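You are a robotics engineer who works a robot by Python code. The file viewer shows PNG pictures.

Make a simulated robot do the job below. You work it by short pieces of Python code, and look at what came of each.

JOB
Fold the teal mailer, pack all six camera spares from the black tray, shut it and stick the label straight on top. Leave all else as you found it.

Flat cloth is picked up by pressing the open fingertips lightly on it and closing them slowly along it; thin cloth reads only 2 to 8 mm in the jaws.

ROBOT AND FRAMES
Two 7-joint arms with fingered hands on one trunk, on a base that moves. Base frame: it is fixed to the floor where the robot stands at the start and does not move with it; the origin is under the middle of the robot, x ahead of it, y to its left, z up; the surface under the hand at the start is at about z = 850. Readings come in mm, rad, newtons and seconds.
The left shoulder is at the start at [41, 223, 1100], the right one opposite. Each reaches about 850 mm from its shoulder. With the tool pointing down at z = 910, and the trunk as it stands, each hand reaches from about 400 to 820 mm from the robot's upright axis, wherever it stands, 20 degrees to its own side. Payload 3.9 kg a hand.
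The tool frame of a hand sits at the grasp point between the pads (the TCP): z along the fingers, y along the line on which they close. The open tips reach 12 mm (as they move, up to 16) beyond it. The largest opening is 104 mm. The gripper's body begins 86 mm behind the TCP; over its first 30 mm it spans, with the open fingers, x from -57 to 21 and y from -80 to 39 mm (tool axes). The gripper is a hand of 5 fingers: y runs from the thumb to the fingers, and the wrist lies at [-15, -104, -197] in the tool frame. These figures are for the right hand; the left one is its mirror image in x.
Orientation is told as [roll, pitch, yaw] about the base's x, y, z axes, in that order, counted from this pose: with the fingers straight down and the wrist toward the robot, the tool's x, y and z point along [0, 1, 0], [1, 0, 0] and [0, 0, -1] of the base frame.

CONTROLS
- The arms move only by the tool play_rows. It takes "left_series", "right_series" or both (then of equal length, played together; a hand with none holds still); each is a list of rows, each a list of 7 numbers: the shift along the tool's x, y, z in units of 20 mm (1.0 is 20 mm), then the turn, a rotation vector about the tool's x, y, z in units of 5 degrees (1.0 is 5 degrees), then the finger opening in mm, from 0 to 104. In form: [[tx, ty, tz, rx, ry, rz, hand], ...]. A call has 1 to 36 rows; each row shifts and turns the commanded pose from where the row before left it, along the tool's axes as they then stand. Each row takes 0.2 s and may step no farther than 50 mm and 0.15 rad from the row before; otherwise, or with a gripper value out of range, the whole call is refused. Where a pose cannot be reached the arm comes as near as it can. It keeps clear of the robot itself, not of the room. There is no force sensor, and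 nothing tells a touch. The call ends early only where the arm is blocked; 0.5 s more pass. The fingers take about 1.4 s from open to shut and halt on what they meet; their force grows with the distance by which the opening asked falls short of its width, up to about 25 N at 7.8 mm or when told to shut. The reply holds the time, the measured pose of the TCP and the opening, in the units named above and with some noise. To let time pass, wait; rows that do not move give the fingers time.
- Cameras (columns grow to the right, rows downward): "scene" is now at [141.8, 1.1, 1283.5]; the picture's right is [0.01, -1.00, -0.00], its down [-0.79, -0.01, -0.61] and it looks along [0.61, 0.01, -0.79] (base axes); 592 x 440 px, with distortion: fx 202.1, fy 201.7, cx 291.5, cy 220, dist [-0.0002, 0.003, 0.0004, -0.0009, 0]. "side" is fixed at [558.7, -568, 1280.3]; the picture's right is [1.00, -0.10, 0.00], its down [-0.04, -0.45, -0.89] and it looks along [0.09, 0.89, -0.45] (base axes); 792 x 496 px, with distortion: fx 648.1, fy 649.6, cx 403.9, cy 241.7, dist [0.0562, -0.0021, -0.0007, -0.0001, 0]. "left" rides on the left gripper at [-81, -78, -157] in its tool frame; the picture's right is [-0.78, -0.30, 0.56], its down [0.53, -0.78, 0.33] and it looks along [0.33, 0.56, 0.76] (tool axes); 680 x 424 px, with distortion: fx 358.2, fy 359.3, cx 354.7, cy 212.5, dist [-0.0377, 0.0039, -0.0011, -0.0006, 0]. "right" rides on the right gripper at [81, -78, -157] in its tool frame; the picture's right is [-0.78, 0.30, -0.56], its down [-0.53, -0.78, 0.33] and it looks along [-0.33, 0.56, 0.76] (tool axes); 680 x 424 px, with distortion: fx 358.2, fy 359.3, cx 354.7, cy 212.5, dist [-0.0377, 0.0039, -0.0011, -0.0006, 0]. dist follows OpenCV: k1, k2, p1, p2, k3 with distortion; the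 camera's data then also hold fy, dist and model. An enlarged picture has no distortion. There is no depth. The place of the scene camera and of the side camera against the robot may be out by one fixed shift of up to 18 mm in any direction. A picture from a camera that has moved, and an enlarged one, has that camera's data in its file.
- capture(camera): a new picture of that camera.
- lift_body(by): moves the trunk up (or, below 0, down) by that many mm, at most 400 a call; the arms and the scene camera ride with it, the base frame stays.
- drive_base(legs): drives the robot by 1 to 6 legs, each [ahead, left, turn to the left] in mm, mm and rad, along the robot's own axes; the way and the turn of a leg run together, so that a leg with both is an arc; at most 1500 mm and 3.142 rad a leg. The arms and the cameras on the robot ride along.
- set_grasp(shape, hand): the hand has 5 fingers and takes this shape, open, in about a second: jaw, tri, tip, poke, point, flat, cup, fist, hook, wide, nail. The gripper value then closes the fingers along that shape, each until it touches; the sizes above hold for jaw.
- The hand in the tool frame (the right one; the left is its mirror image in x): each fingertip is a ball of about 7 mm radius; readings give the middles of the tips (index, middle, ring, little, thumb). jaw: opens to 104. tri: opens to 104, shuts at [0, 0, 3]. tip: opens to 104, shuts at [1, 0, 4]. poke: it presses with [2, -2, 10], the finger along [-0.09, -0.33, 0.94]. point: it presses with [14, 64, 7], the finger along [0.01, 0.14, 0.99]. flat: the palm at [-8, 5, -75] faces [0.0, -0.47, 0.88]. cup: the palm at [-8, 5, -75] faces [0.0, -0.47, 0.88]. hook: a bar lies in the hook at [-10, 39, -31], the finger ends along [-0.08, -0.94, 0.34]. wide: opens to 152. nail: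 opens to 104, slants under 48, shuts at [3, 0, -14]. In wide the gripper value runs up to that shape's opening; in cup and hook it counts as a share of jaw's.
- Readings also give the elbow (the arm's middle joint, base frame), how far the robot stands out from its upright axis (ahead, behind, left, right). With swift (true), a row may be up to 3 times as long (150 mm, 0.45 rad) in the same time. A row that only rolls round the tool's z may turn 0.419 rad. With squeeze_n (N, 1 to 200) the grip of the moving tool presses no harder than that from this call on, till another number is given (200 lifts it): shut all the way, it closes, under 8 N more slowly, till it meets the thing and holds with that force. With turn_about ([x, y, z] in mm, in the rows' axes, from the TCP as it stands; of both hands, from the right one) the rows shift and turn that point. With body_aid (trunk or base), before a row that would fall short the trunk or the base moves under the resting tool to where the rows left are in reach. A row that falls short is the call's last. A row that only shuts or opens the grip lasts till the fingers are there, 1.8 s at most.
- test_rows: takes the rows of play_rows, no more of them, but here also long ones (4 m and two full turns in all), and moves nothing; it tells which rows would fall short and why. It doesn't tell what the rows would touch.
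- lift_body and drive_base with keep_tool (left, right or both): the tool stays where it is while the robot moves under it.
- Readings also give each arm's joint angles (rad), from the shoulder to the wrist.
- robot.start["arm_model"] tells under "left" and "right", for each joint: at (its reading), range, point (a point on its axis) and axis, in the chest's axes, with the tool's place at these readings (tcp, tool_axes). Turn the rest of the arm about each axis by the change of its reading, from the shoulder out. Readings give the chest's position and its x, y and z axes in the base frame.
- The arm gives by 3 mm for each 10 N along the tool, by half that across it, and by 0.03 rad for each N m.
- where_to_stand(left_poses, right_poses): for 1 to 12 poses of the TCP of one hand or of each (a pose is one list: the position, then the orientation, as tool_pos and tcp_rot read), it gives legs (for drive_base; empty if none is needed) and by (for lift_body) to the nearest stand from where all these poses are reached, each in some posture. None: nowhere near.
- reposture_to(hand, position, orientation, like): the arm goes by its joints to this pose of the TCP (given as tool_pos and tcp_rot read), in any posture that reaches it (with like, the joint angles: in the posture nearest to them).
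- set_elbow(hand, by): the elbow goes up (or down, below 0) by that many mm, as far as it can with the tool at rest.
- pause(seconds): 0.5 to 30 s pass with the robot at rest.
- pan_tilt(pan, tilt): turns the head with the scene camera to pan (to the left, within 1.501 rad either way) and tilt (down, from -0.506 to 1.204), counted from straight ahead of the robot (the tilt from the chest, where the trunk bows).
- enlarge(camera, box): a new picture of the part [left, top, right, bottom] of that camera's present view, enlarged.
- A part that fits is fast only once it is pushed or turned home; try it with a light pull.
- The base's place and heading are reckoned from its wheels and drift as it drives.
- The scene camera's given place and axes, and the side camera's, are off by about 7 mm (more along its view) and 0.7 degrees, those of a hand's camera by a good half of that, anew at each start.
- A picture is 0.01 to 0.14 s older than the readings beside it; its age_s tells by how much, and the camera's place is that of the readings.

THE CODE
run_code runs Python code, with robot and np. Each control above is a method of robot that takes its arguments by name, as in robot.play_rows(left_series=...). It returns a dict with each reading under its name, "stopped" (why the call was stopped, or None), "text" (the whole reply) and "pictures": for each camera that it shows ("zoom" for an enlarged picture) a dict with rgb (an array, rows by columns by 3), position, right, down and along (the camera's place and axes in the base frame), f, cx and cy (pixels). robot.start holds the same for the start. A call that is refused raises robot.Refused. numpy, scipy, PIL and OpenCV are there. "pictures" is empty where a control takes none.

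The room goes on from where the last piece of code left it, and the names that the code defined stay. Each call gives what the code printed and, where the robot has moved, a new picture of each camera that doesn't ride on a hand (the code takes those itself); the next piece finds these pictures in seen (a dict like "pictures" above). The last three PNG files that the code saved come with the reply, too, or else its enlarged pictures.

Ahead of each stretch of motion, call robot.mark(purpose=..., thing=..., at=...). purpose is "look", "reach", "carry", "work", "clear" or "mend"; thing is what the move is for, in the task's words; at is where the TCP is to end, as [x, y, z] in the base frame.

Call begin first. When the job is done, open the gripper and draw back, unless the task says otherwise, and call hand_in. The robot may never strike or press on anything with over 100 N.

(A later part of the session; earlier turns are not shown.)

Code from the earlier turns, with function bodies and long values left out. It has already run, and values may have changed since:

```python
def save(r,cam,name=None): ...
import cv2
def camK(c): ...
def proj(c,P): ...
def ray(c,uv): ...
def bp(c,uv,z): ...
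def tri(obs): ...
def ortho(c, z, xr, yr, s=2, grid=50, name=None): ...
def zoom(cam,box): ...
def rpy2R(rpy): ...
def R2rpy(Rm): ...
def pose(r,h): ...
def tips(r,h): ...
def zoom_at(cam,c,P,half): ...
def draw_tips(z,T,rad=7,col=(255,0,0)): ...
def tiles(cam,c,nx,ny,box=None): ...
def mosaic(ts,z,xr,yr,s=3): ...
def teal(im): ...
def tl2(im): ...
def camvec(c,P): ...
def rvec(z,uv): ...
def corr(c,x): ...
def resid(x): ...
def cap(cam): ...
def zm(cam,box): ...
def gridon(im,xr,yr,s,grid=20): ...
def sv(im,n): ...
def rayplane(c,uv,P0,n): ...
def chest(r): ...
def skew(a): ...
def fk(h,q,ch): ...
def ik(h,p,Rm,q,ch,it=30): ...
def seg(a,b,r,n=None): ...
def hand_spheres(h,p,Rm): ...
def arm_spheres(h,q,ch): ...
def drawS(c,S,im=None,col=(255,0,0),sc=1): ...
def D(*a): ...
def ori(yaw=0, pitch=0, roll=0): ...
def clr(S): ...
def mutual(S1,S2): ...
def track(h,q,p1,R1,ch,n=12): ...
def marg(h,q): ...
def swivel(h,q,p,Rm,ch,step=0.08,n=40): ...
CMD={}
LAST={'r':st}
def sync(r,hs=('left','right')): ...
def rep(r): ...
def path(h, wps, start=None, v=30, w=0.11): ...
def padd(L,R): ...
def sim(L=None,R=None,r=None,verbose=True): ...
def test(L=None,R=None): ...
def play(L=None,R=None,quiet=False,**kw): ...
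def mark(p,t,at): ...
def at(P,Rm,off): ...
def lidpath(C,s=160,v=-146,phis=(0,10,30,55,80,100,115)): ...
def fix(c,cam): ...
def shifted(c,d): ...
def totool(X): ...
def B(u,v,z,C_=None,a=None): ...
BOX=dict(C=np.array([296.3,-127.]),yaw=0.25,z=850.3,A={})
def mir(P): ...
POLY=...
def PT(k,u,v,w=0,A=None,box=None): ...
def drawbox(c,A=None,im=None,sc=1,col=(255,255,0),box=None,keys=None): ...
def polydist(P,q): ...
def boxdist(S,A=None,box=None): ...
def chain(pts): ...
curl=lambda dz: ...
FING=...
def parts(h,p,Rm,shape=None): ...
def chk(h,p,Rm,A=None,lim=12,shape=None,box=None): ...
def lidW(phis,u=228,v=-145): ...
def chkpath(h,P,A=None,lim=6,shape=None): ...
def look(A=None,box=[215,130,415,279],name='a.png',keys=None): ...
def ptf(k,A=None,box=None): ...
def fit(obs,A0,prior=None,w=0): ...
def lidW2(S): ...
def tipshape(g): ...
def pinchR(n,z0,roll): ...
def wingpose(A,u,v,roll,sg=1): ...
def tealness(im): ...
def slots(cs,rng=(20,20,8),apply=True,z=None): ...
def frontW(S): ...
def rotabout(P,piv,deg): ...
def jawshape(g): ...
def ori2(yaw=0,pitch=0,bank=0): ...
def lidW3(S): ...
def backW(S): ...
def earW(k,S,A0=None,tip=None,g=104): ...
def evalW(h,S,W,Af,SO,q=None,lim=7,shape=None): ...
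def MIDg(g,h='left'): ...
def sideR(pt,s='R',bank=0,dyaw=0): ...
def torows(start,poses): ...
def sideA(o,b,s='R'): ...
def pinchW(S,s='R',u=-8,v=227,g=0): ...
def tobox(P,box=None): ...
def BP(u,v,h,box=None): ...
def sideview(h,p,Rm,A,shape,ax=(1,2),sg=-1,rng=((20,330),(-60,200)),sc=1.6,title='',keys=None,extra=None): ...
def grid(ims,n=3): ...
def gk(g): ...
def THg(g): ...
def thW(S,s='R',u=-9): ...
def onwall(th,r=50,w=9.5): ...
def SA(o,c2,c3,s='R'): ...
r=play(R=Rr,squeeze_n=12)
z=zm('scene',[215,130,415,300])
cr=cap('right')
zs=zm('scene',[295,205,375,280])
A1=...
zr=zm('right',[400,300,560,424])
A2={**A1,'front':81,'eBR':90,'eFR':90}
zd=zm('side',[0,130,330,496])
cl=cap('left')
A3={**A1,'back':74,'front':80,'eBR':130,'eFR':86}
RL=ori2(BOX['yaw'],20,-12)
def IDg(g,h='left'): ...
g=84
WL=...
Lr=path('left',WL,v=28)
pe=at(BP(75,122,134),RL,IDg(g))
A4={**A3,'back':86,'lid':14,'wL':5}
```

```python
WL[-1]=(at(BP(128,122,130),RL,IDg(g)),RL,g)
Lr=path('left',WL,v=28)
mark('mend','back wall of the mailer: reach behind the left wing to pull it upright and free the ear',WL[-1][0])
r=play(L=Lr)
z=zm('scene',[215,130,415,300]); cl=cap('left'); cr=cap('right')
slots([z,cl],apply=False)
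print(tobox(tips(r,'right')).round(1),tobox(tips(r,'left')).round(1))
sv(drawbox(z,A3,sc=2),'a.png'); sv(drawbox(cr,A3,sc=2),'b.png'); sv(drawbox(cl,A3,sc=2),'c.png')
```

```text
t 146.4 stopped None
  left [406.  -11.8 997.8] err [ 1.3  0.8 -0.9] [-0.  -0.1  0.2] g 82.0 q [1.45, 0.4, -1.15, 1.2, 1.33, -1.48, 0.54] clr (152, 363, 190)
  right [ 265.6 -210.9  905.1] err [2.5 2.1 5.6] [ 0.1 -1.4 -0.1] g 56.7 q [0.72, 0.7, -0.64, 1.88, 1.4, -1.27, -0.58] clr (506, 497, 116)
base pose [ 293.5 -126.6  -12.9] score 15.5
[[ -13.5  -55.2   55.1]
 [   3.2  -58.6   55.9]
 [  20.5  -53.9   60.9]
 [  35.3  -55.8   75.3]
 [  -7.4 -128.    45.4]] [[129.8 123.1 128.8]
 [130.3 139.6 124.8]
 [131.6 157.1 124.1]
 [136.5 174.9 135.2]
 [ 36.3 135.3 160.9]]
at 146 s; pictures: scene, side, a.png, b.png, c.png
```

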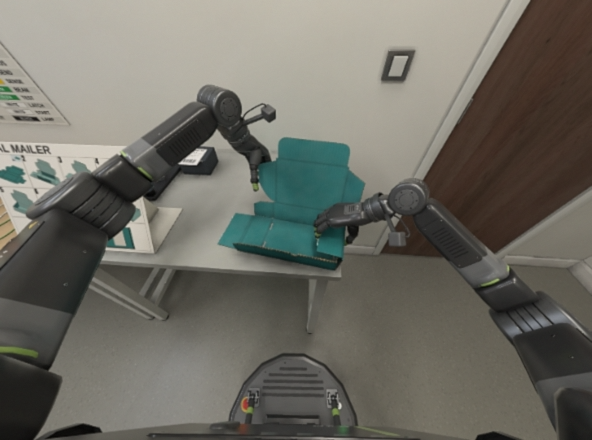

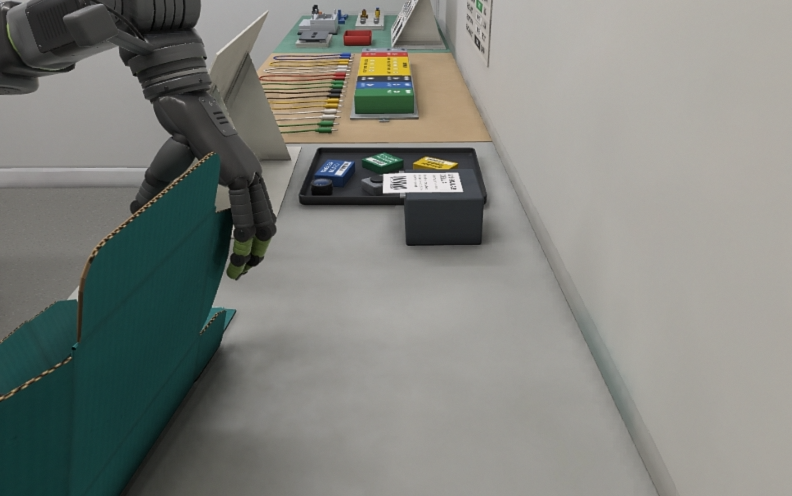

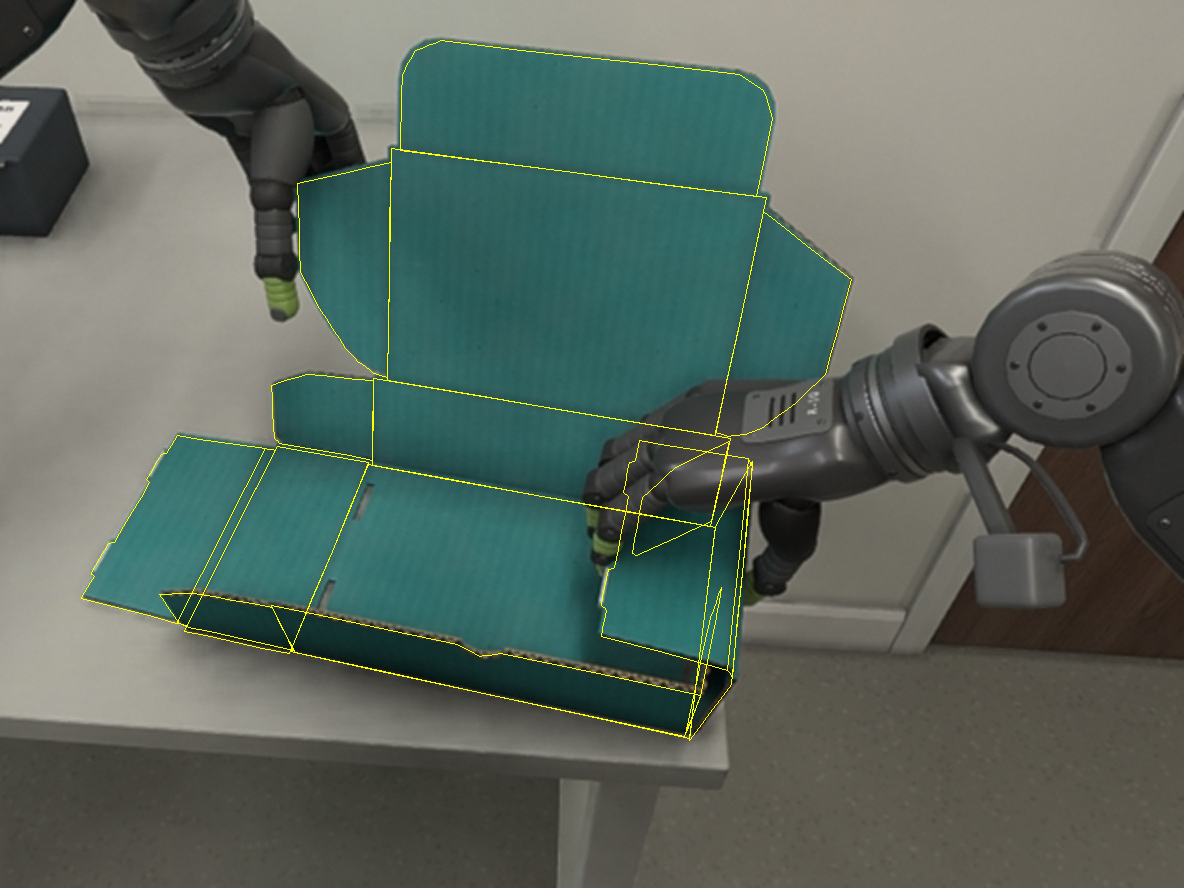

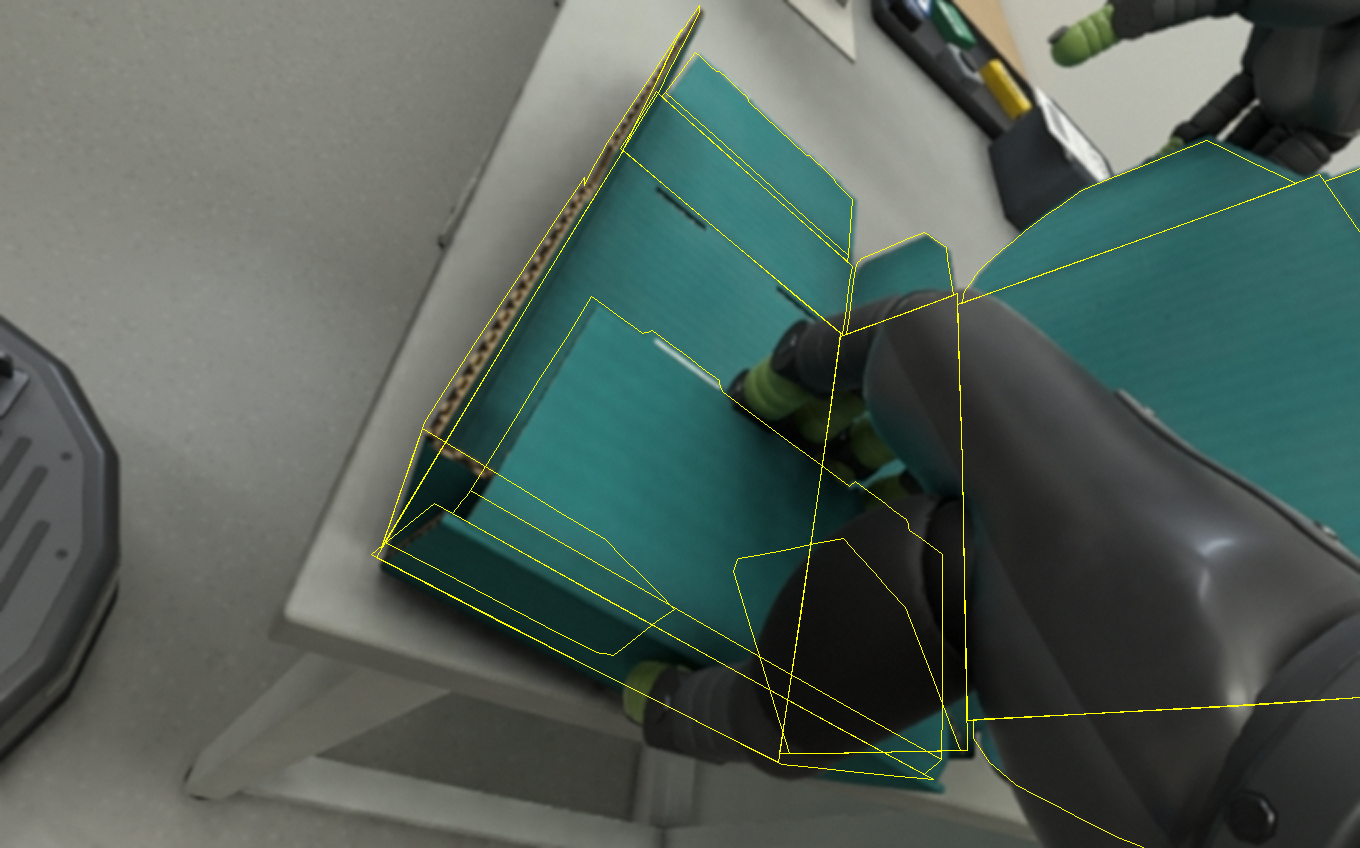

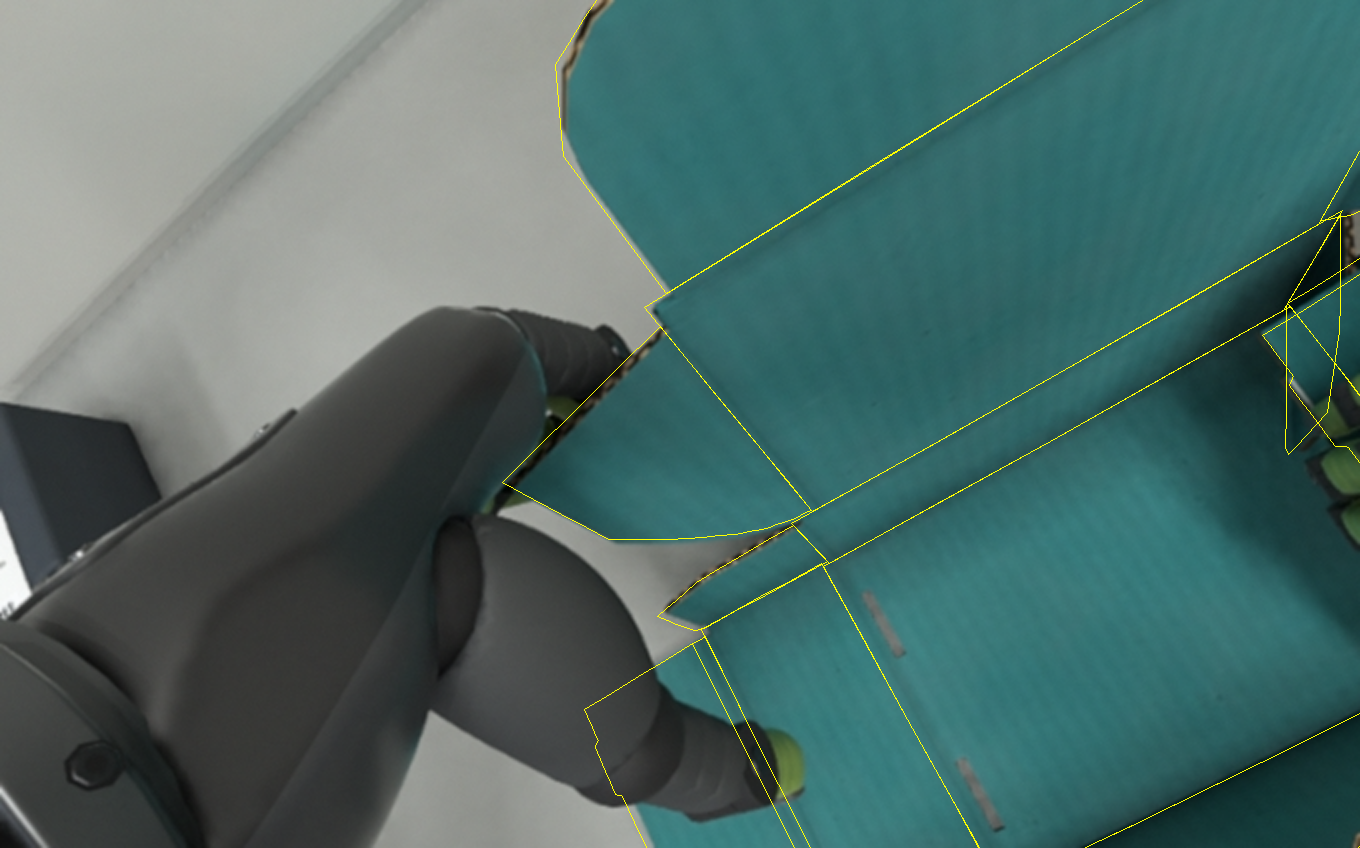

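```python
pe=at(BP(78,122,134),RL,IDg(g))
Lr=path('left',[(pe,RL,g,7)])
Rr=path('right',[(CMD['right'][0]+[1,1,4],None,None,2)])
mark('mend','back wall of the mailer: pull it upright to free the right ear',pe)
r=play(L=Lr,R=Rr)
z=zm('scene',[215,130,415,300]); cl=cap('left'); cr=cap('right')
slots([z,cl],apply=False)
print(tobox(tips(r,'right')).round(1),tobox(tips(r,'left')).round(1))
A4={**A3,'back':85,'lid':12,'wL':5,'eBR':90,'front':81}
sv(drawbox(z,A4,sc=2),'a.png'); sv(drawbox(cr,A4,sc=2),'b.png'); sv(drawbox(cl,A4,sc=2),'c.png')
```

```text
t 148.2 stopped None
  left [ 357.3   -1.3 1001.2] err [ 1.3 -0.  -1.5] [ 0.1 -0.2  0.3] g 81.6 q [1.43, 0.54, -1.15, 1.48, 1.35, -1.51, 0.68] clr (155, 411, 193)
  right [ 264.7 -211.5  905.3] err [0.6 0.5 1.8] [-0.5 -0.5  0.2] g 57.2 q [0.73, 0.69, -0.65, 1.87, 1.41, -1.29, -0.58] clr (506, 494, 115)
base pose [ 291.8 -125.7  -11.9] score 20.5
[[ -14.6  -56.4   55.5]
 [   2.2  -59.3   55.5]
 [  19.3  -55.4   60.5]
 [  33.3  -56.7   74.5]
 [  -7.  -130.9   46.2]] [[ 81.6 122.5 132.2]
 [ 80.5 138.9 128.2]
 [ 81.8 156.3 127.5]
 [ 86.7 174.1 138.7]
 [-13.5 134.4 164.3]]
at 148 s; pictures: scene, side, a.png, b.png, c.png
```

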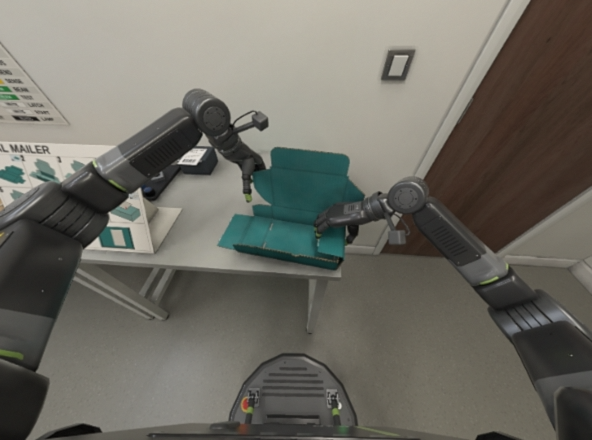

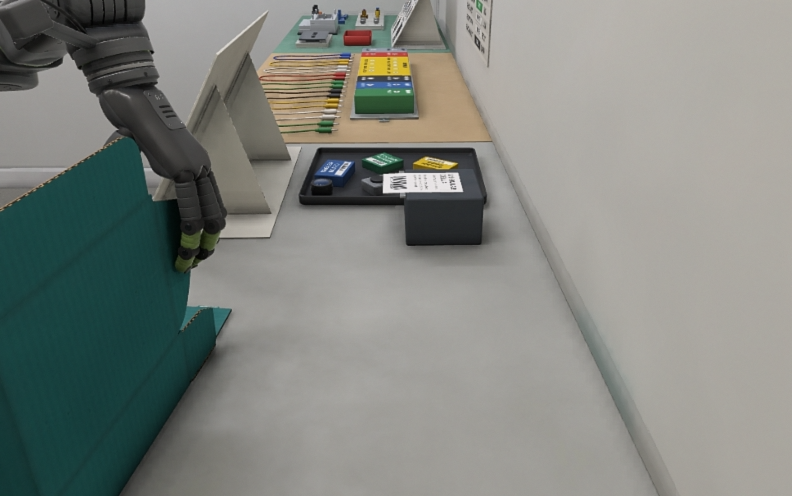

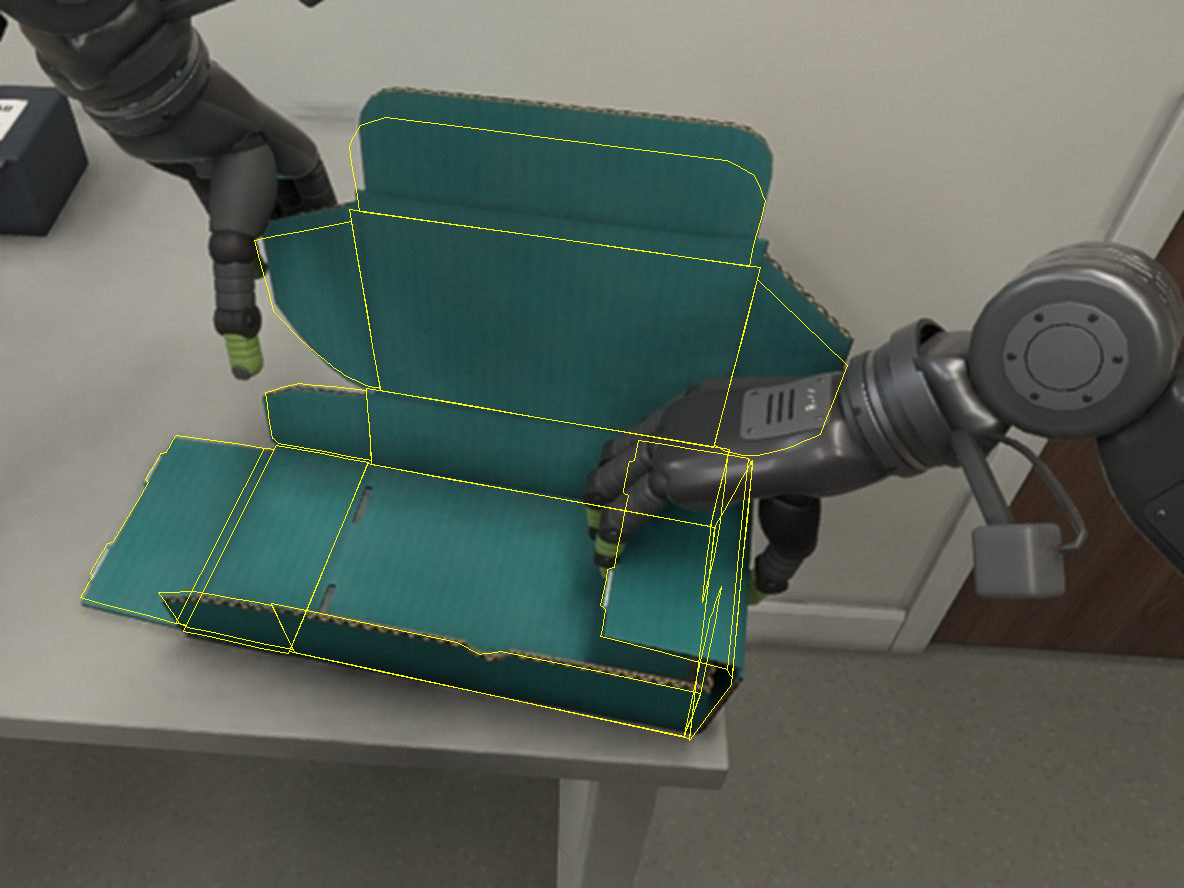

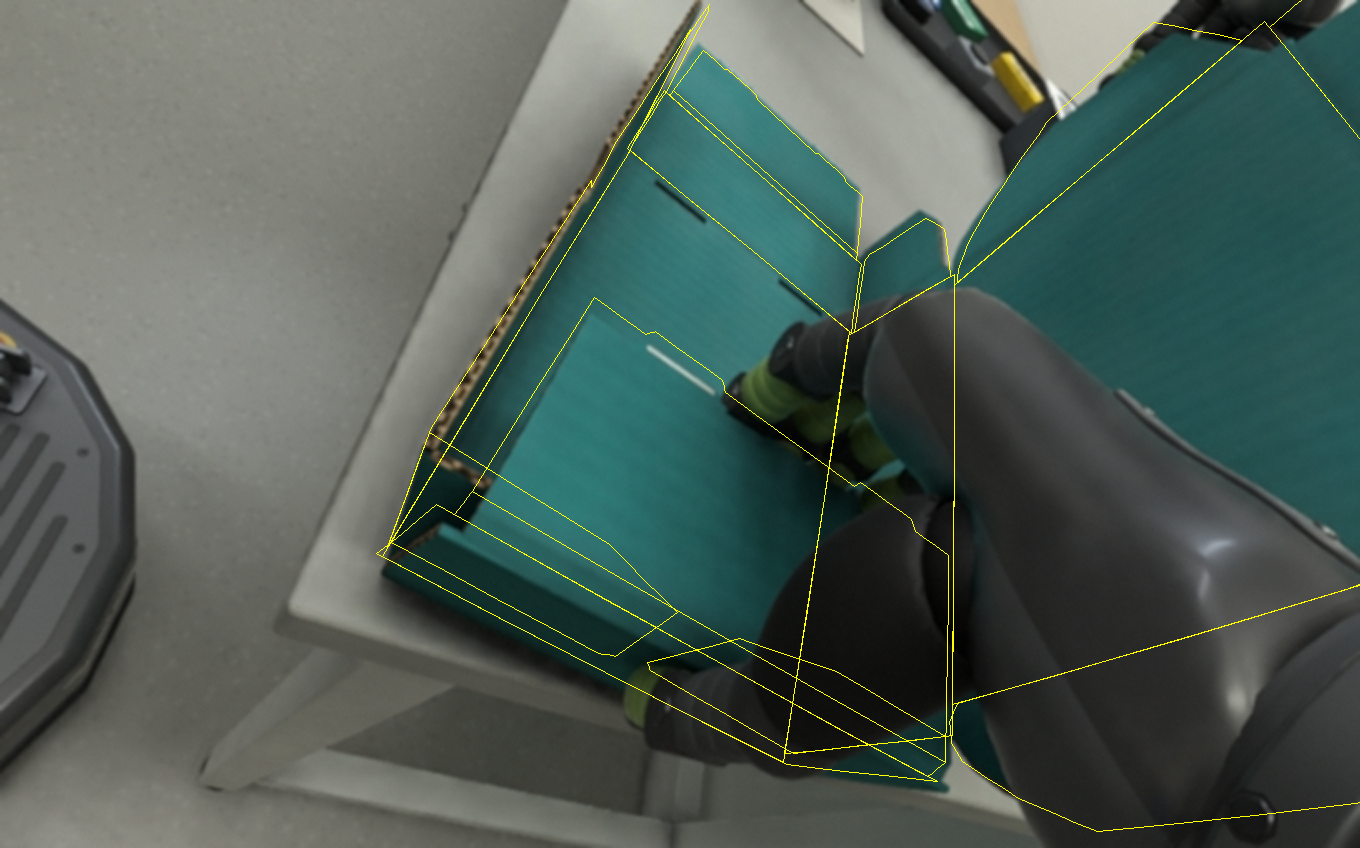

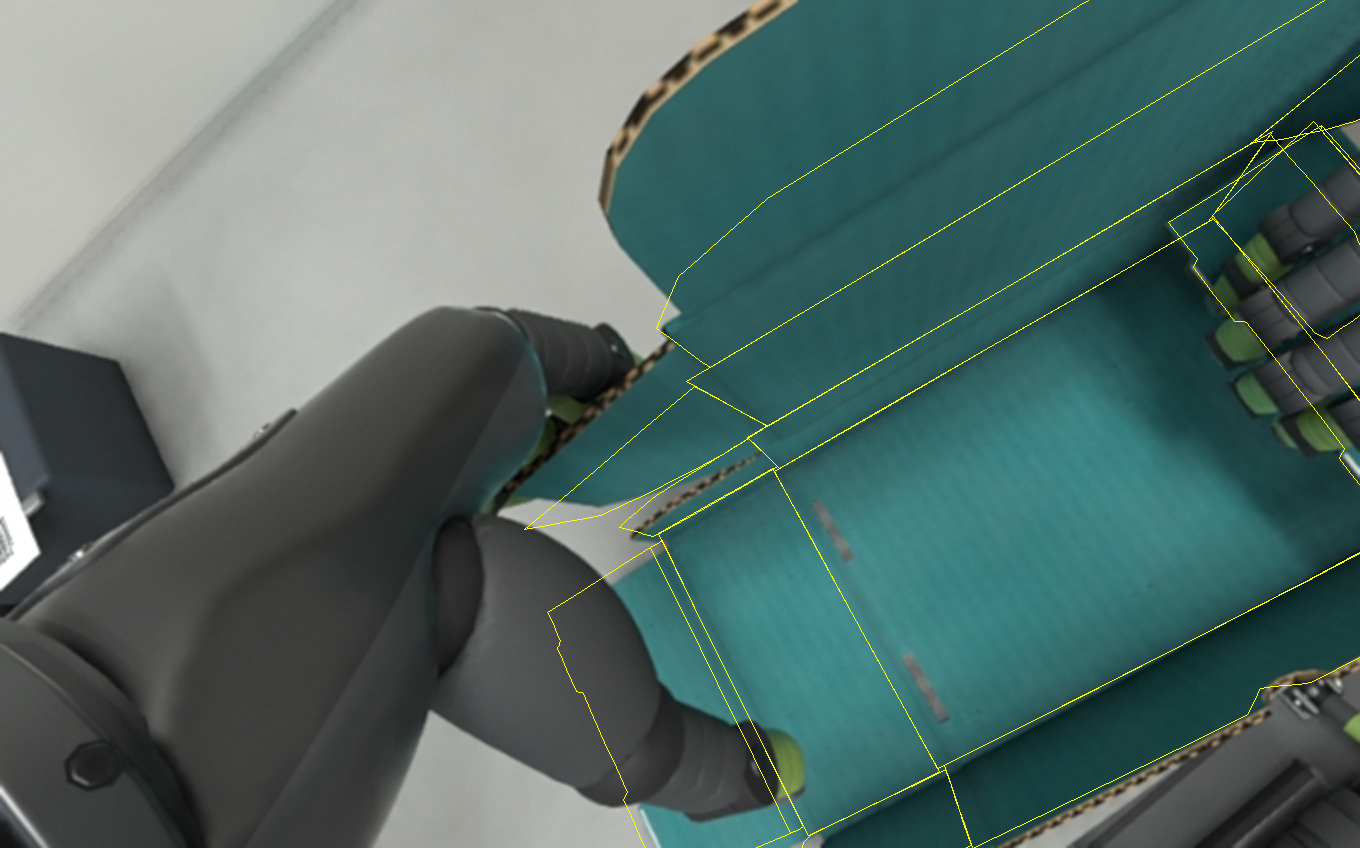

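```python
slots([z,cl,cr])
A4=fit([(z,2,[('lid',282.5,101.3,358,190),('lid',282.5,-101.3,768,241),('eBL',120.5,179,266,396),('front',-138.5,-110.3,708,690),('eFL',-120.5,179,162,600),('iR',-68,-247,605,638),('oR',-75,-177.7,740,680)]),(cl,2,[('lid',282.5,101.3,662,330),('eBL',120.5,179,630,537)]),(cr,2,[('oR',-75,-177.7,443,525),('iR',-71,-184.3,462,532),('iR',-68,-247,593,310),('eBL',120.5,179,945,228)])],{'back':85,'lid':6,'front':81,'oR':80,'sR':40,'iR':60})
A4={**A4,'eBR':90,'eFR':86}
zr=zm('right',[400,300,560,424]); zl=zm('left',[520,30,680,180])
sv(np.hstack([np.clip(zr['rgb']*2.2,0,255).astype(np.uint8),drawbox(zr,A4,sc=1)]),'a.png')
sv(np.hstack([np.clip(zl['rgb']*1.8,0,255).astype(np.uint8),drawbox(zl,A4,sc=1)]),'b.png')
```

```text
base pose [ 291.9 -125.8  -11.9] score 20.9
{'back': 83.7, 'lid': 7.3, 'front': 81.7, 'oR': 81.4, 'sR': 39.0, 'iR': 58.5} rms 3.26 max 13.2
at 148 s; pictures: a.png, b.png
```

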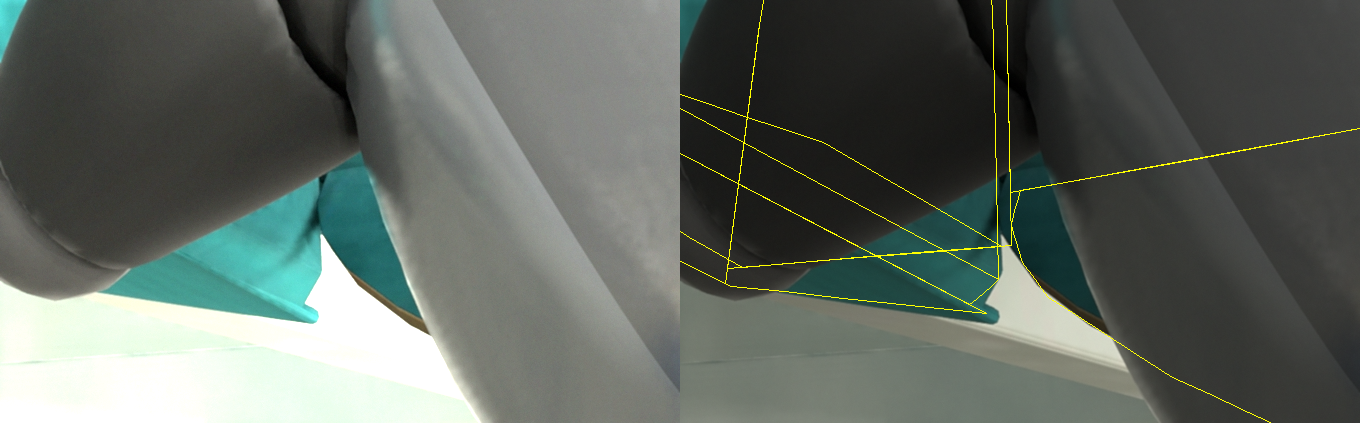

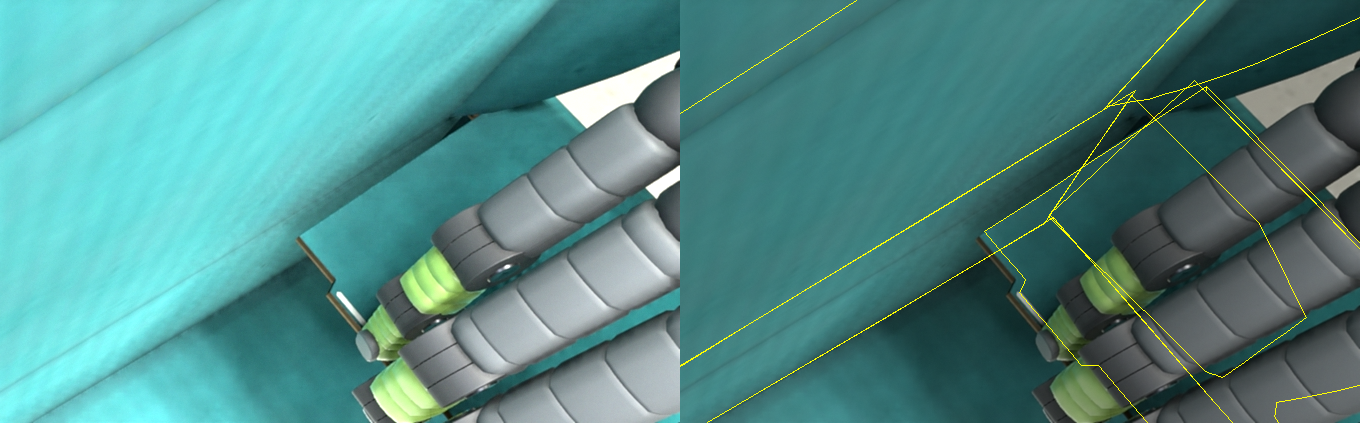

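```python
zl=zm('left',[540,90,680,290])
im=np.clip(zl['rgb']*2.0,0,255).astype(np.uint8)
sv(np.hstack([im,drawbox(zl,{**A4,'back':86,'eBR':133},im=im.copy(),sc=1,keys=['eBR'])]),'b.png')
zs=zm('scene',[295,205,375,280]); im=np.clip(zs['rgb']*1.5,0,255).astype(np.uint8)
sv(np.hstack([im,drawbox(zs,{**A4,'back':86,'eBR':133},im=im.copy(),sc=1,keys=['eBR'])]),'a.png')
```

```text
at 148 s; pictures: b.png, a.png
```

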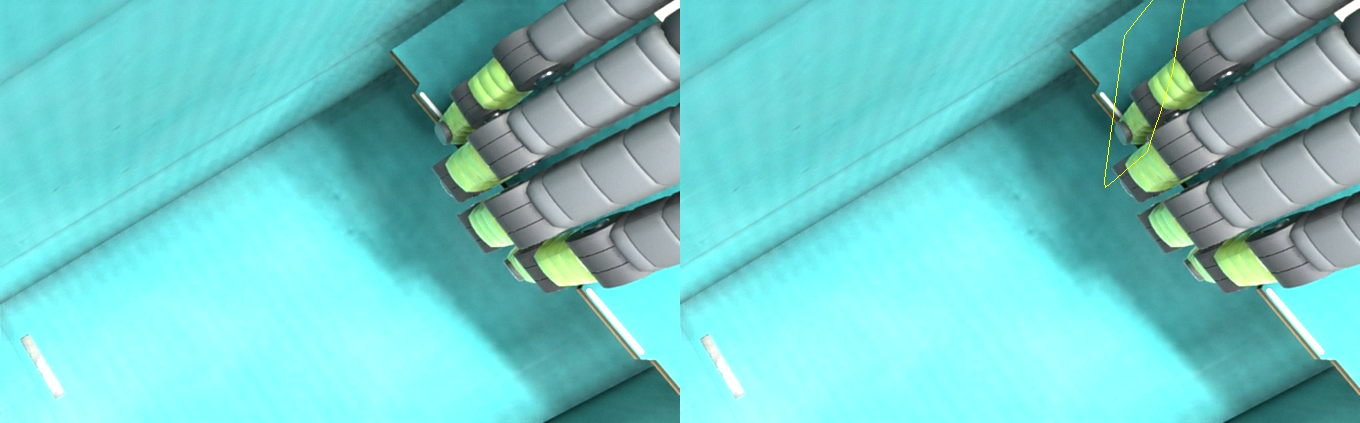

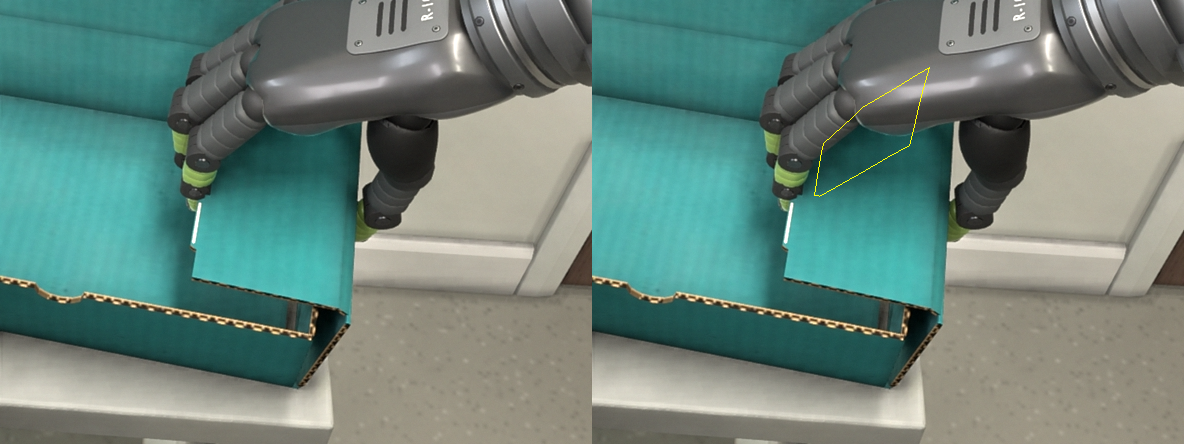

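```python
print(tobox(CMD['right'][0]).round(1))
R1=sideR(-3); p1=BP(-7,-94,29)
Rr=path('right',[(p1,R1,30,6)])
sim(R=Rr)
mark('work','roll the right inner wall of the mailer over the ears',p1)
r=play(R=Rr)
def view3(A,box=[215,130,415,300],apply=True):
    global z,cl,cr
    z=zm('scene',box); cl=cap('left'); cr=cap('right')
    slots([z,cl,cr],apply=apply)
    print('R tips',tobox(tips(LAST['r'],'right')).round(0).tolist()); print('L tips',tobox(tips(LAST['r'],'left')).round(0).tolist())
    sv(drawbox(z,A,sc=2),'a.png'); sv(drawbox(cr,A,sc=2),'b.png'); sv(drawbox(cl,A,sc=2),'c.png')
view3({**A4,'back':86,'oR':84,'sR':40,'iR':80})
```

```text
[[ -9.4 -90.1  52.7]]
sim rows 6 card,wall,table,jointmargin,err {'left': [155.0, 411.0, 193.0, 0.5, 0.0], 'right': [502.0, 485.0, 89.0, 0.66, 0.0]} mutual 217
t 150.0 stopped None
  left [ 356.8   -1.8 1001.8] err [ 0.8 -0.5 -0.9] [-0.  -0.1  0.2] g 83.0 q [1.42, 0.54, -1.15, 1.48, 1.35, -1.51, 0.68] clr (155, 412, 193)
  right [ 267.2 -213.7  884.4] err [1.5 2.6 4.6] [-0.4 -0.6  0.4] g 45.8 q [0.76, 0.67, -0.71, 1.83, 1.36, -1.33, -0.59] clr (500, 486, 95)
base pose [ 293.6 -127.8  -11.1] score 19.6
R tips [[-15.0, -59.0, 31.0], [1.0, -62.0, 32.0], [19.0, -57.0, 36.0], [33.0, -56.0, 48.0], [-11.0, -120.0, 29.0]]
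L tips [[82.0, 124.0, 133.0], [84.0, 141.0, 129.0], [86.0, 158.0, 128.0], [91.0, 176.0, 139.0], [-10.0, 140.0, 165.0]]
at 150 s; pictures: scene, side, a.png, b.png, c.png
```

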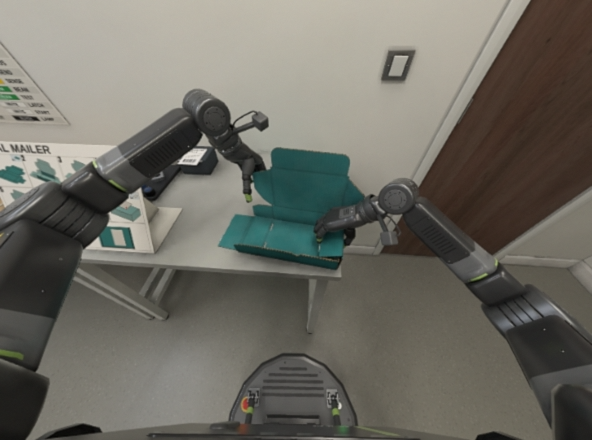

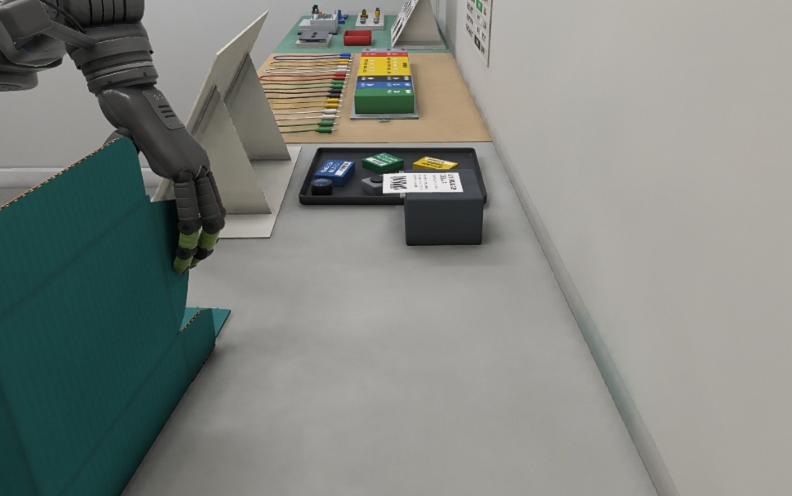

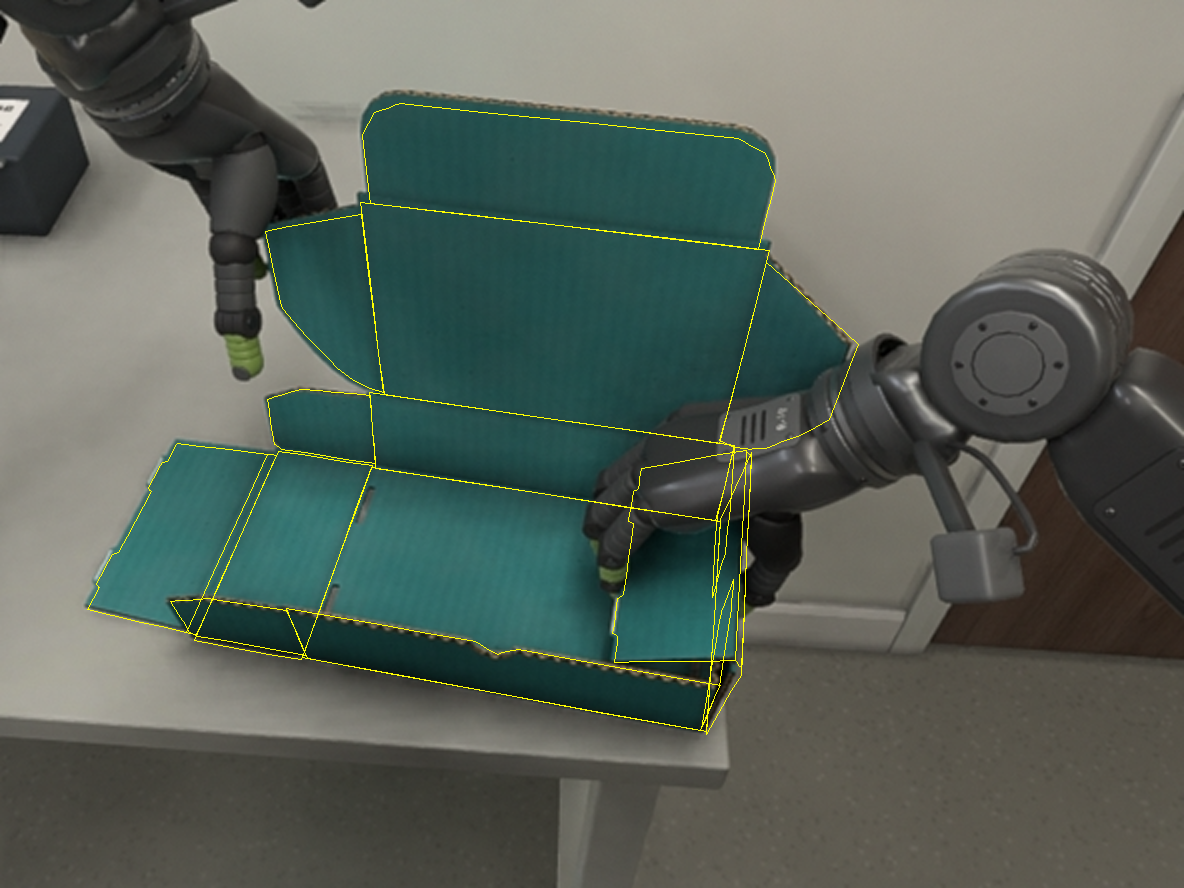

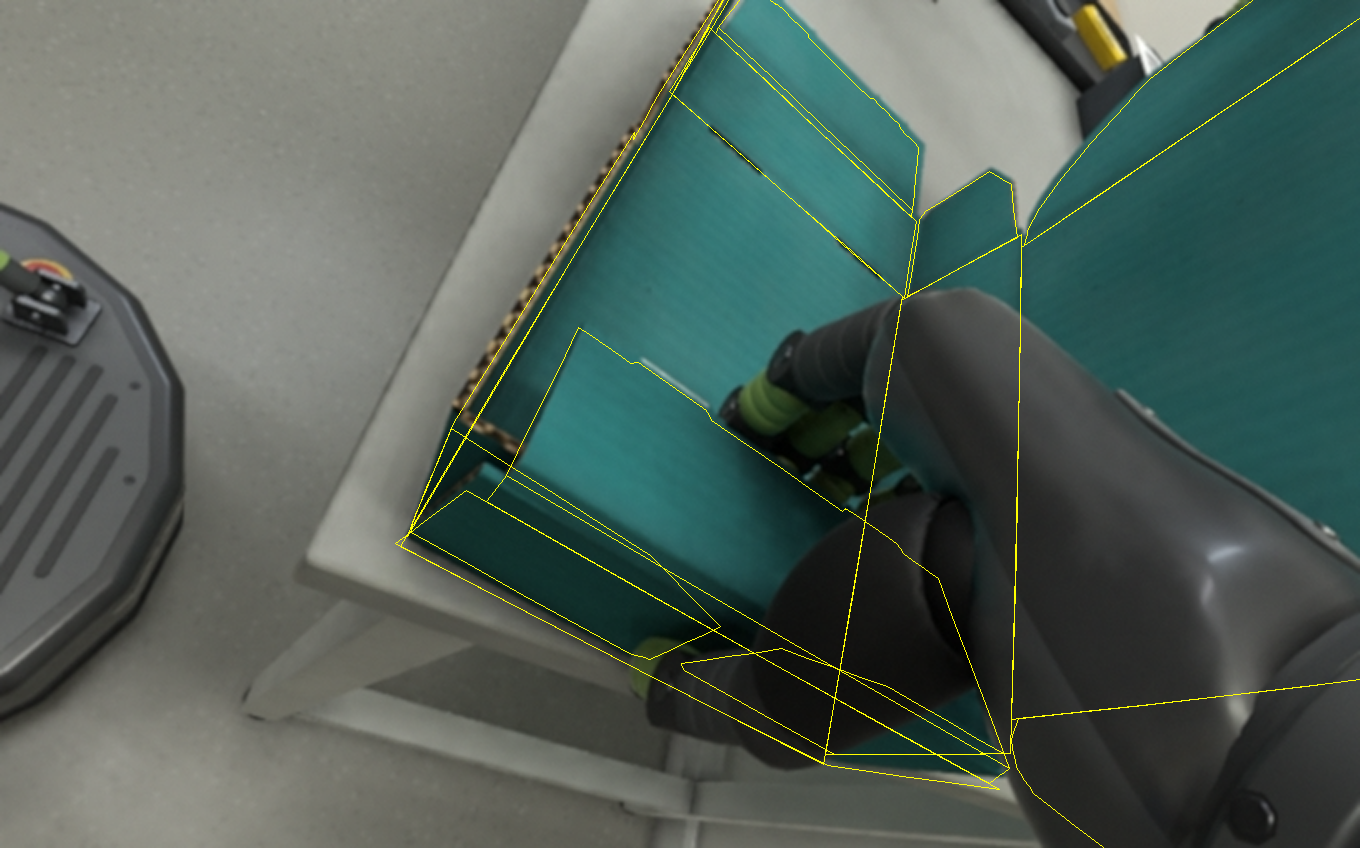

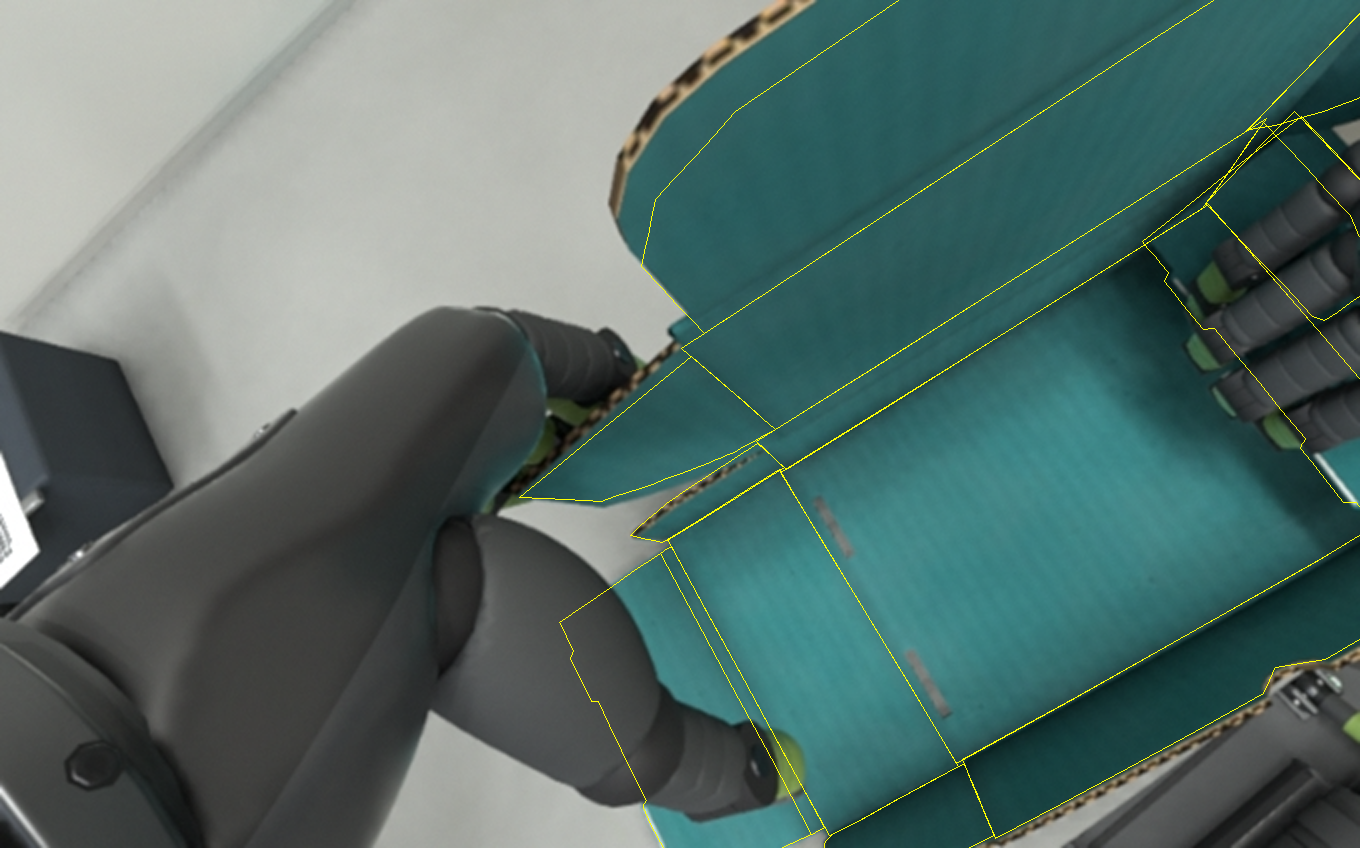

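```python
zr=zm('right',[185,170,305,280]); sv(cv2.resize(np.clip(zr['rgb']*1.6,0,255).astype(np.uint8),None,fx=2,fy=2,interpolation=cv2.INTER_CUBIC),'a.png')
zs=zm('scene',[300,222,360,275]); sv(cv2.resize(np.clip(zs['rgb']*1.5,0,255).astype(np.uint8),None,fx=2,fy=2,interpolation=cv2.INTER_CUBIC),'b.png')
zl=zm('left',[540,40,680,270]); sv(cv2.resize(np.clip(zl['rgb']*1.8,0,255).astype(np.uint8),None,fx=2,fy=2,interpolation=cv2.INTER_CUBIC),'c.png')
print(r['right_fingertips'])
```

```text
[[5.6, 30.0, 4.1], [-9.9, 27.5, 2.9], [-28.0, 32.4, -0.7], [-42.2, 34.1, -12.7], [1.6, -30.9, 3.3]]
at 150 s; pictures: a.png, b.png, c.png
```

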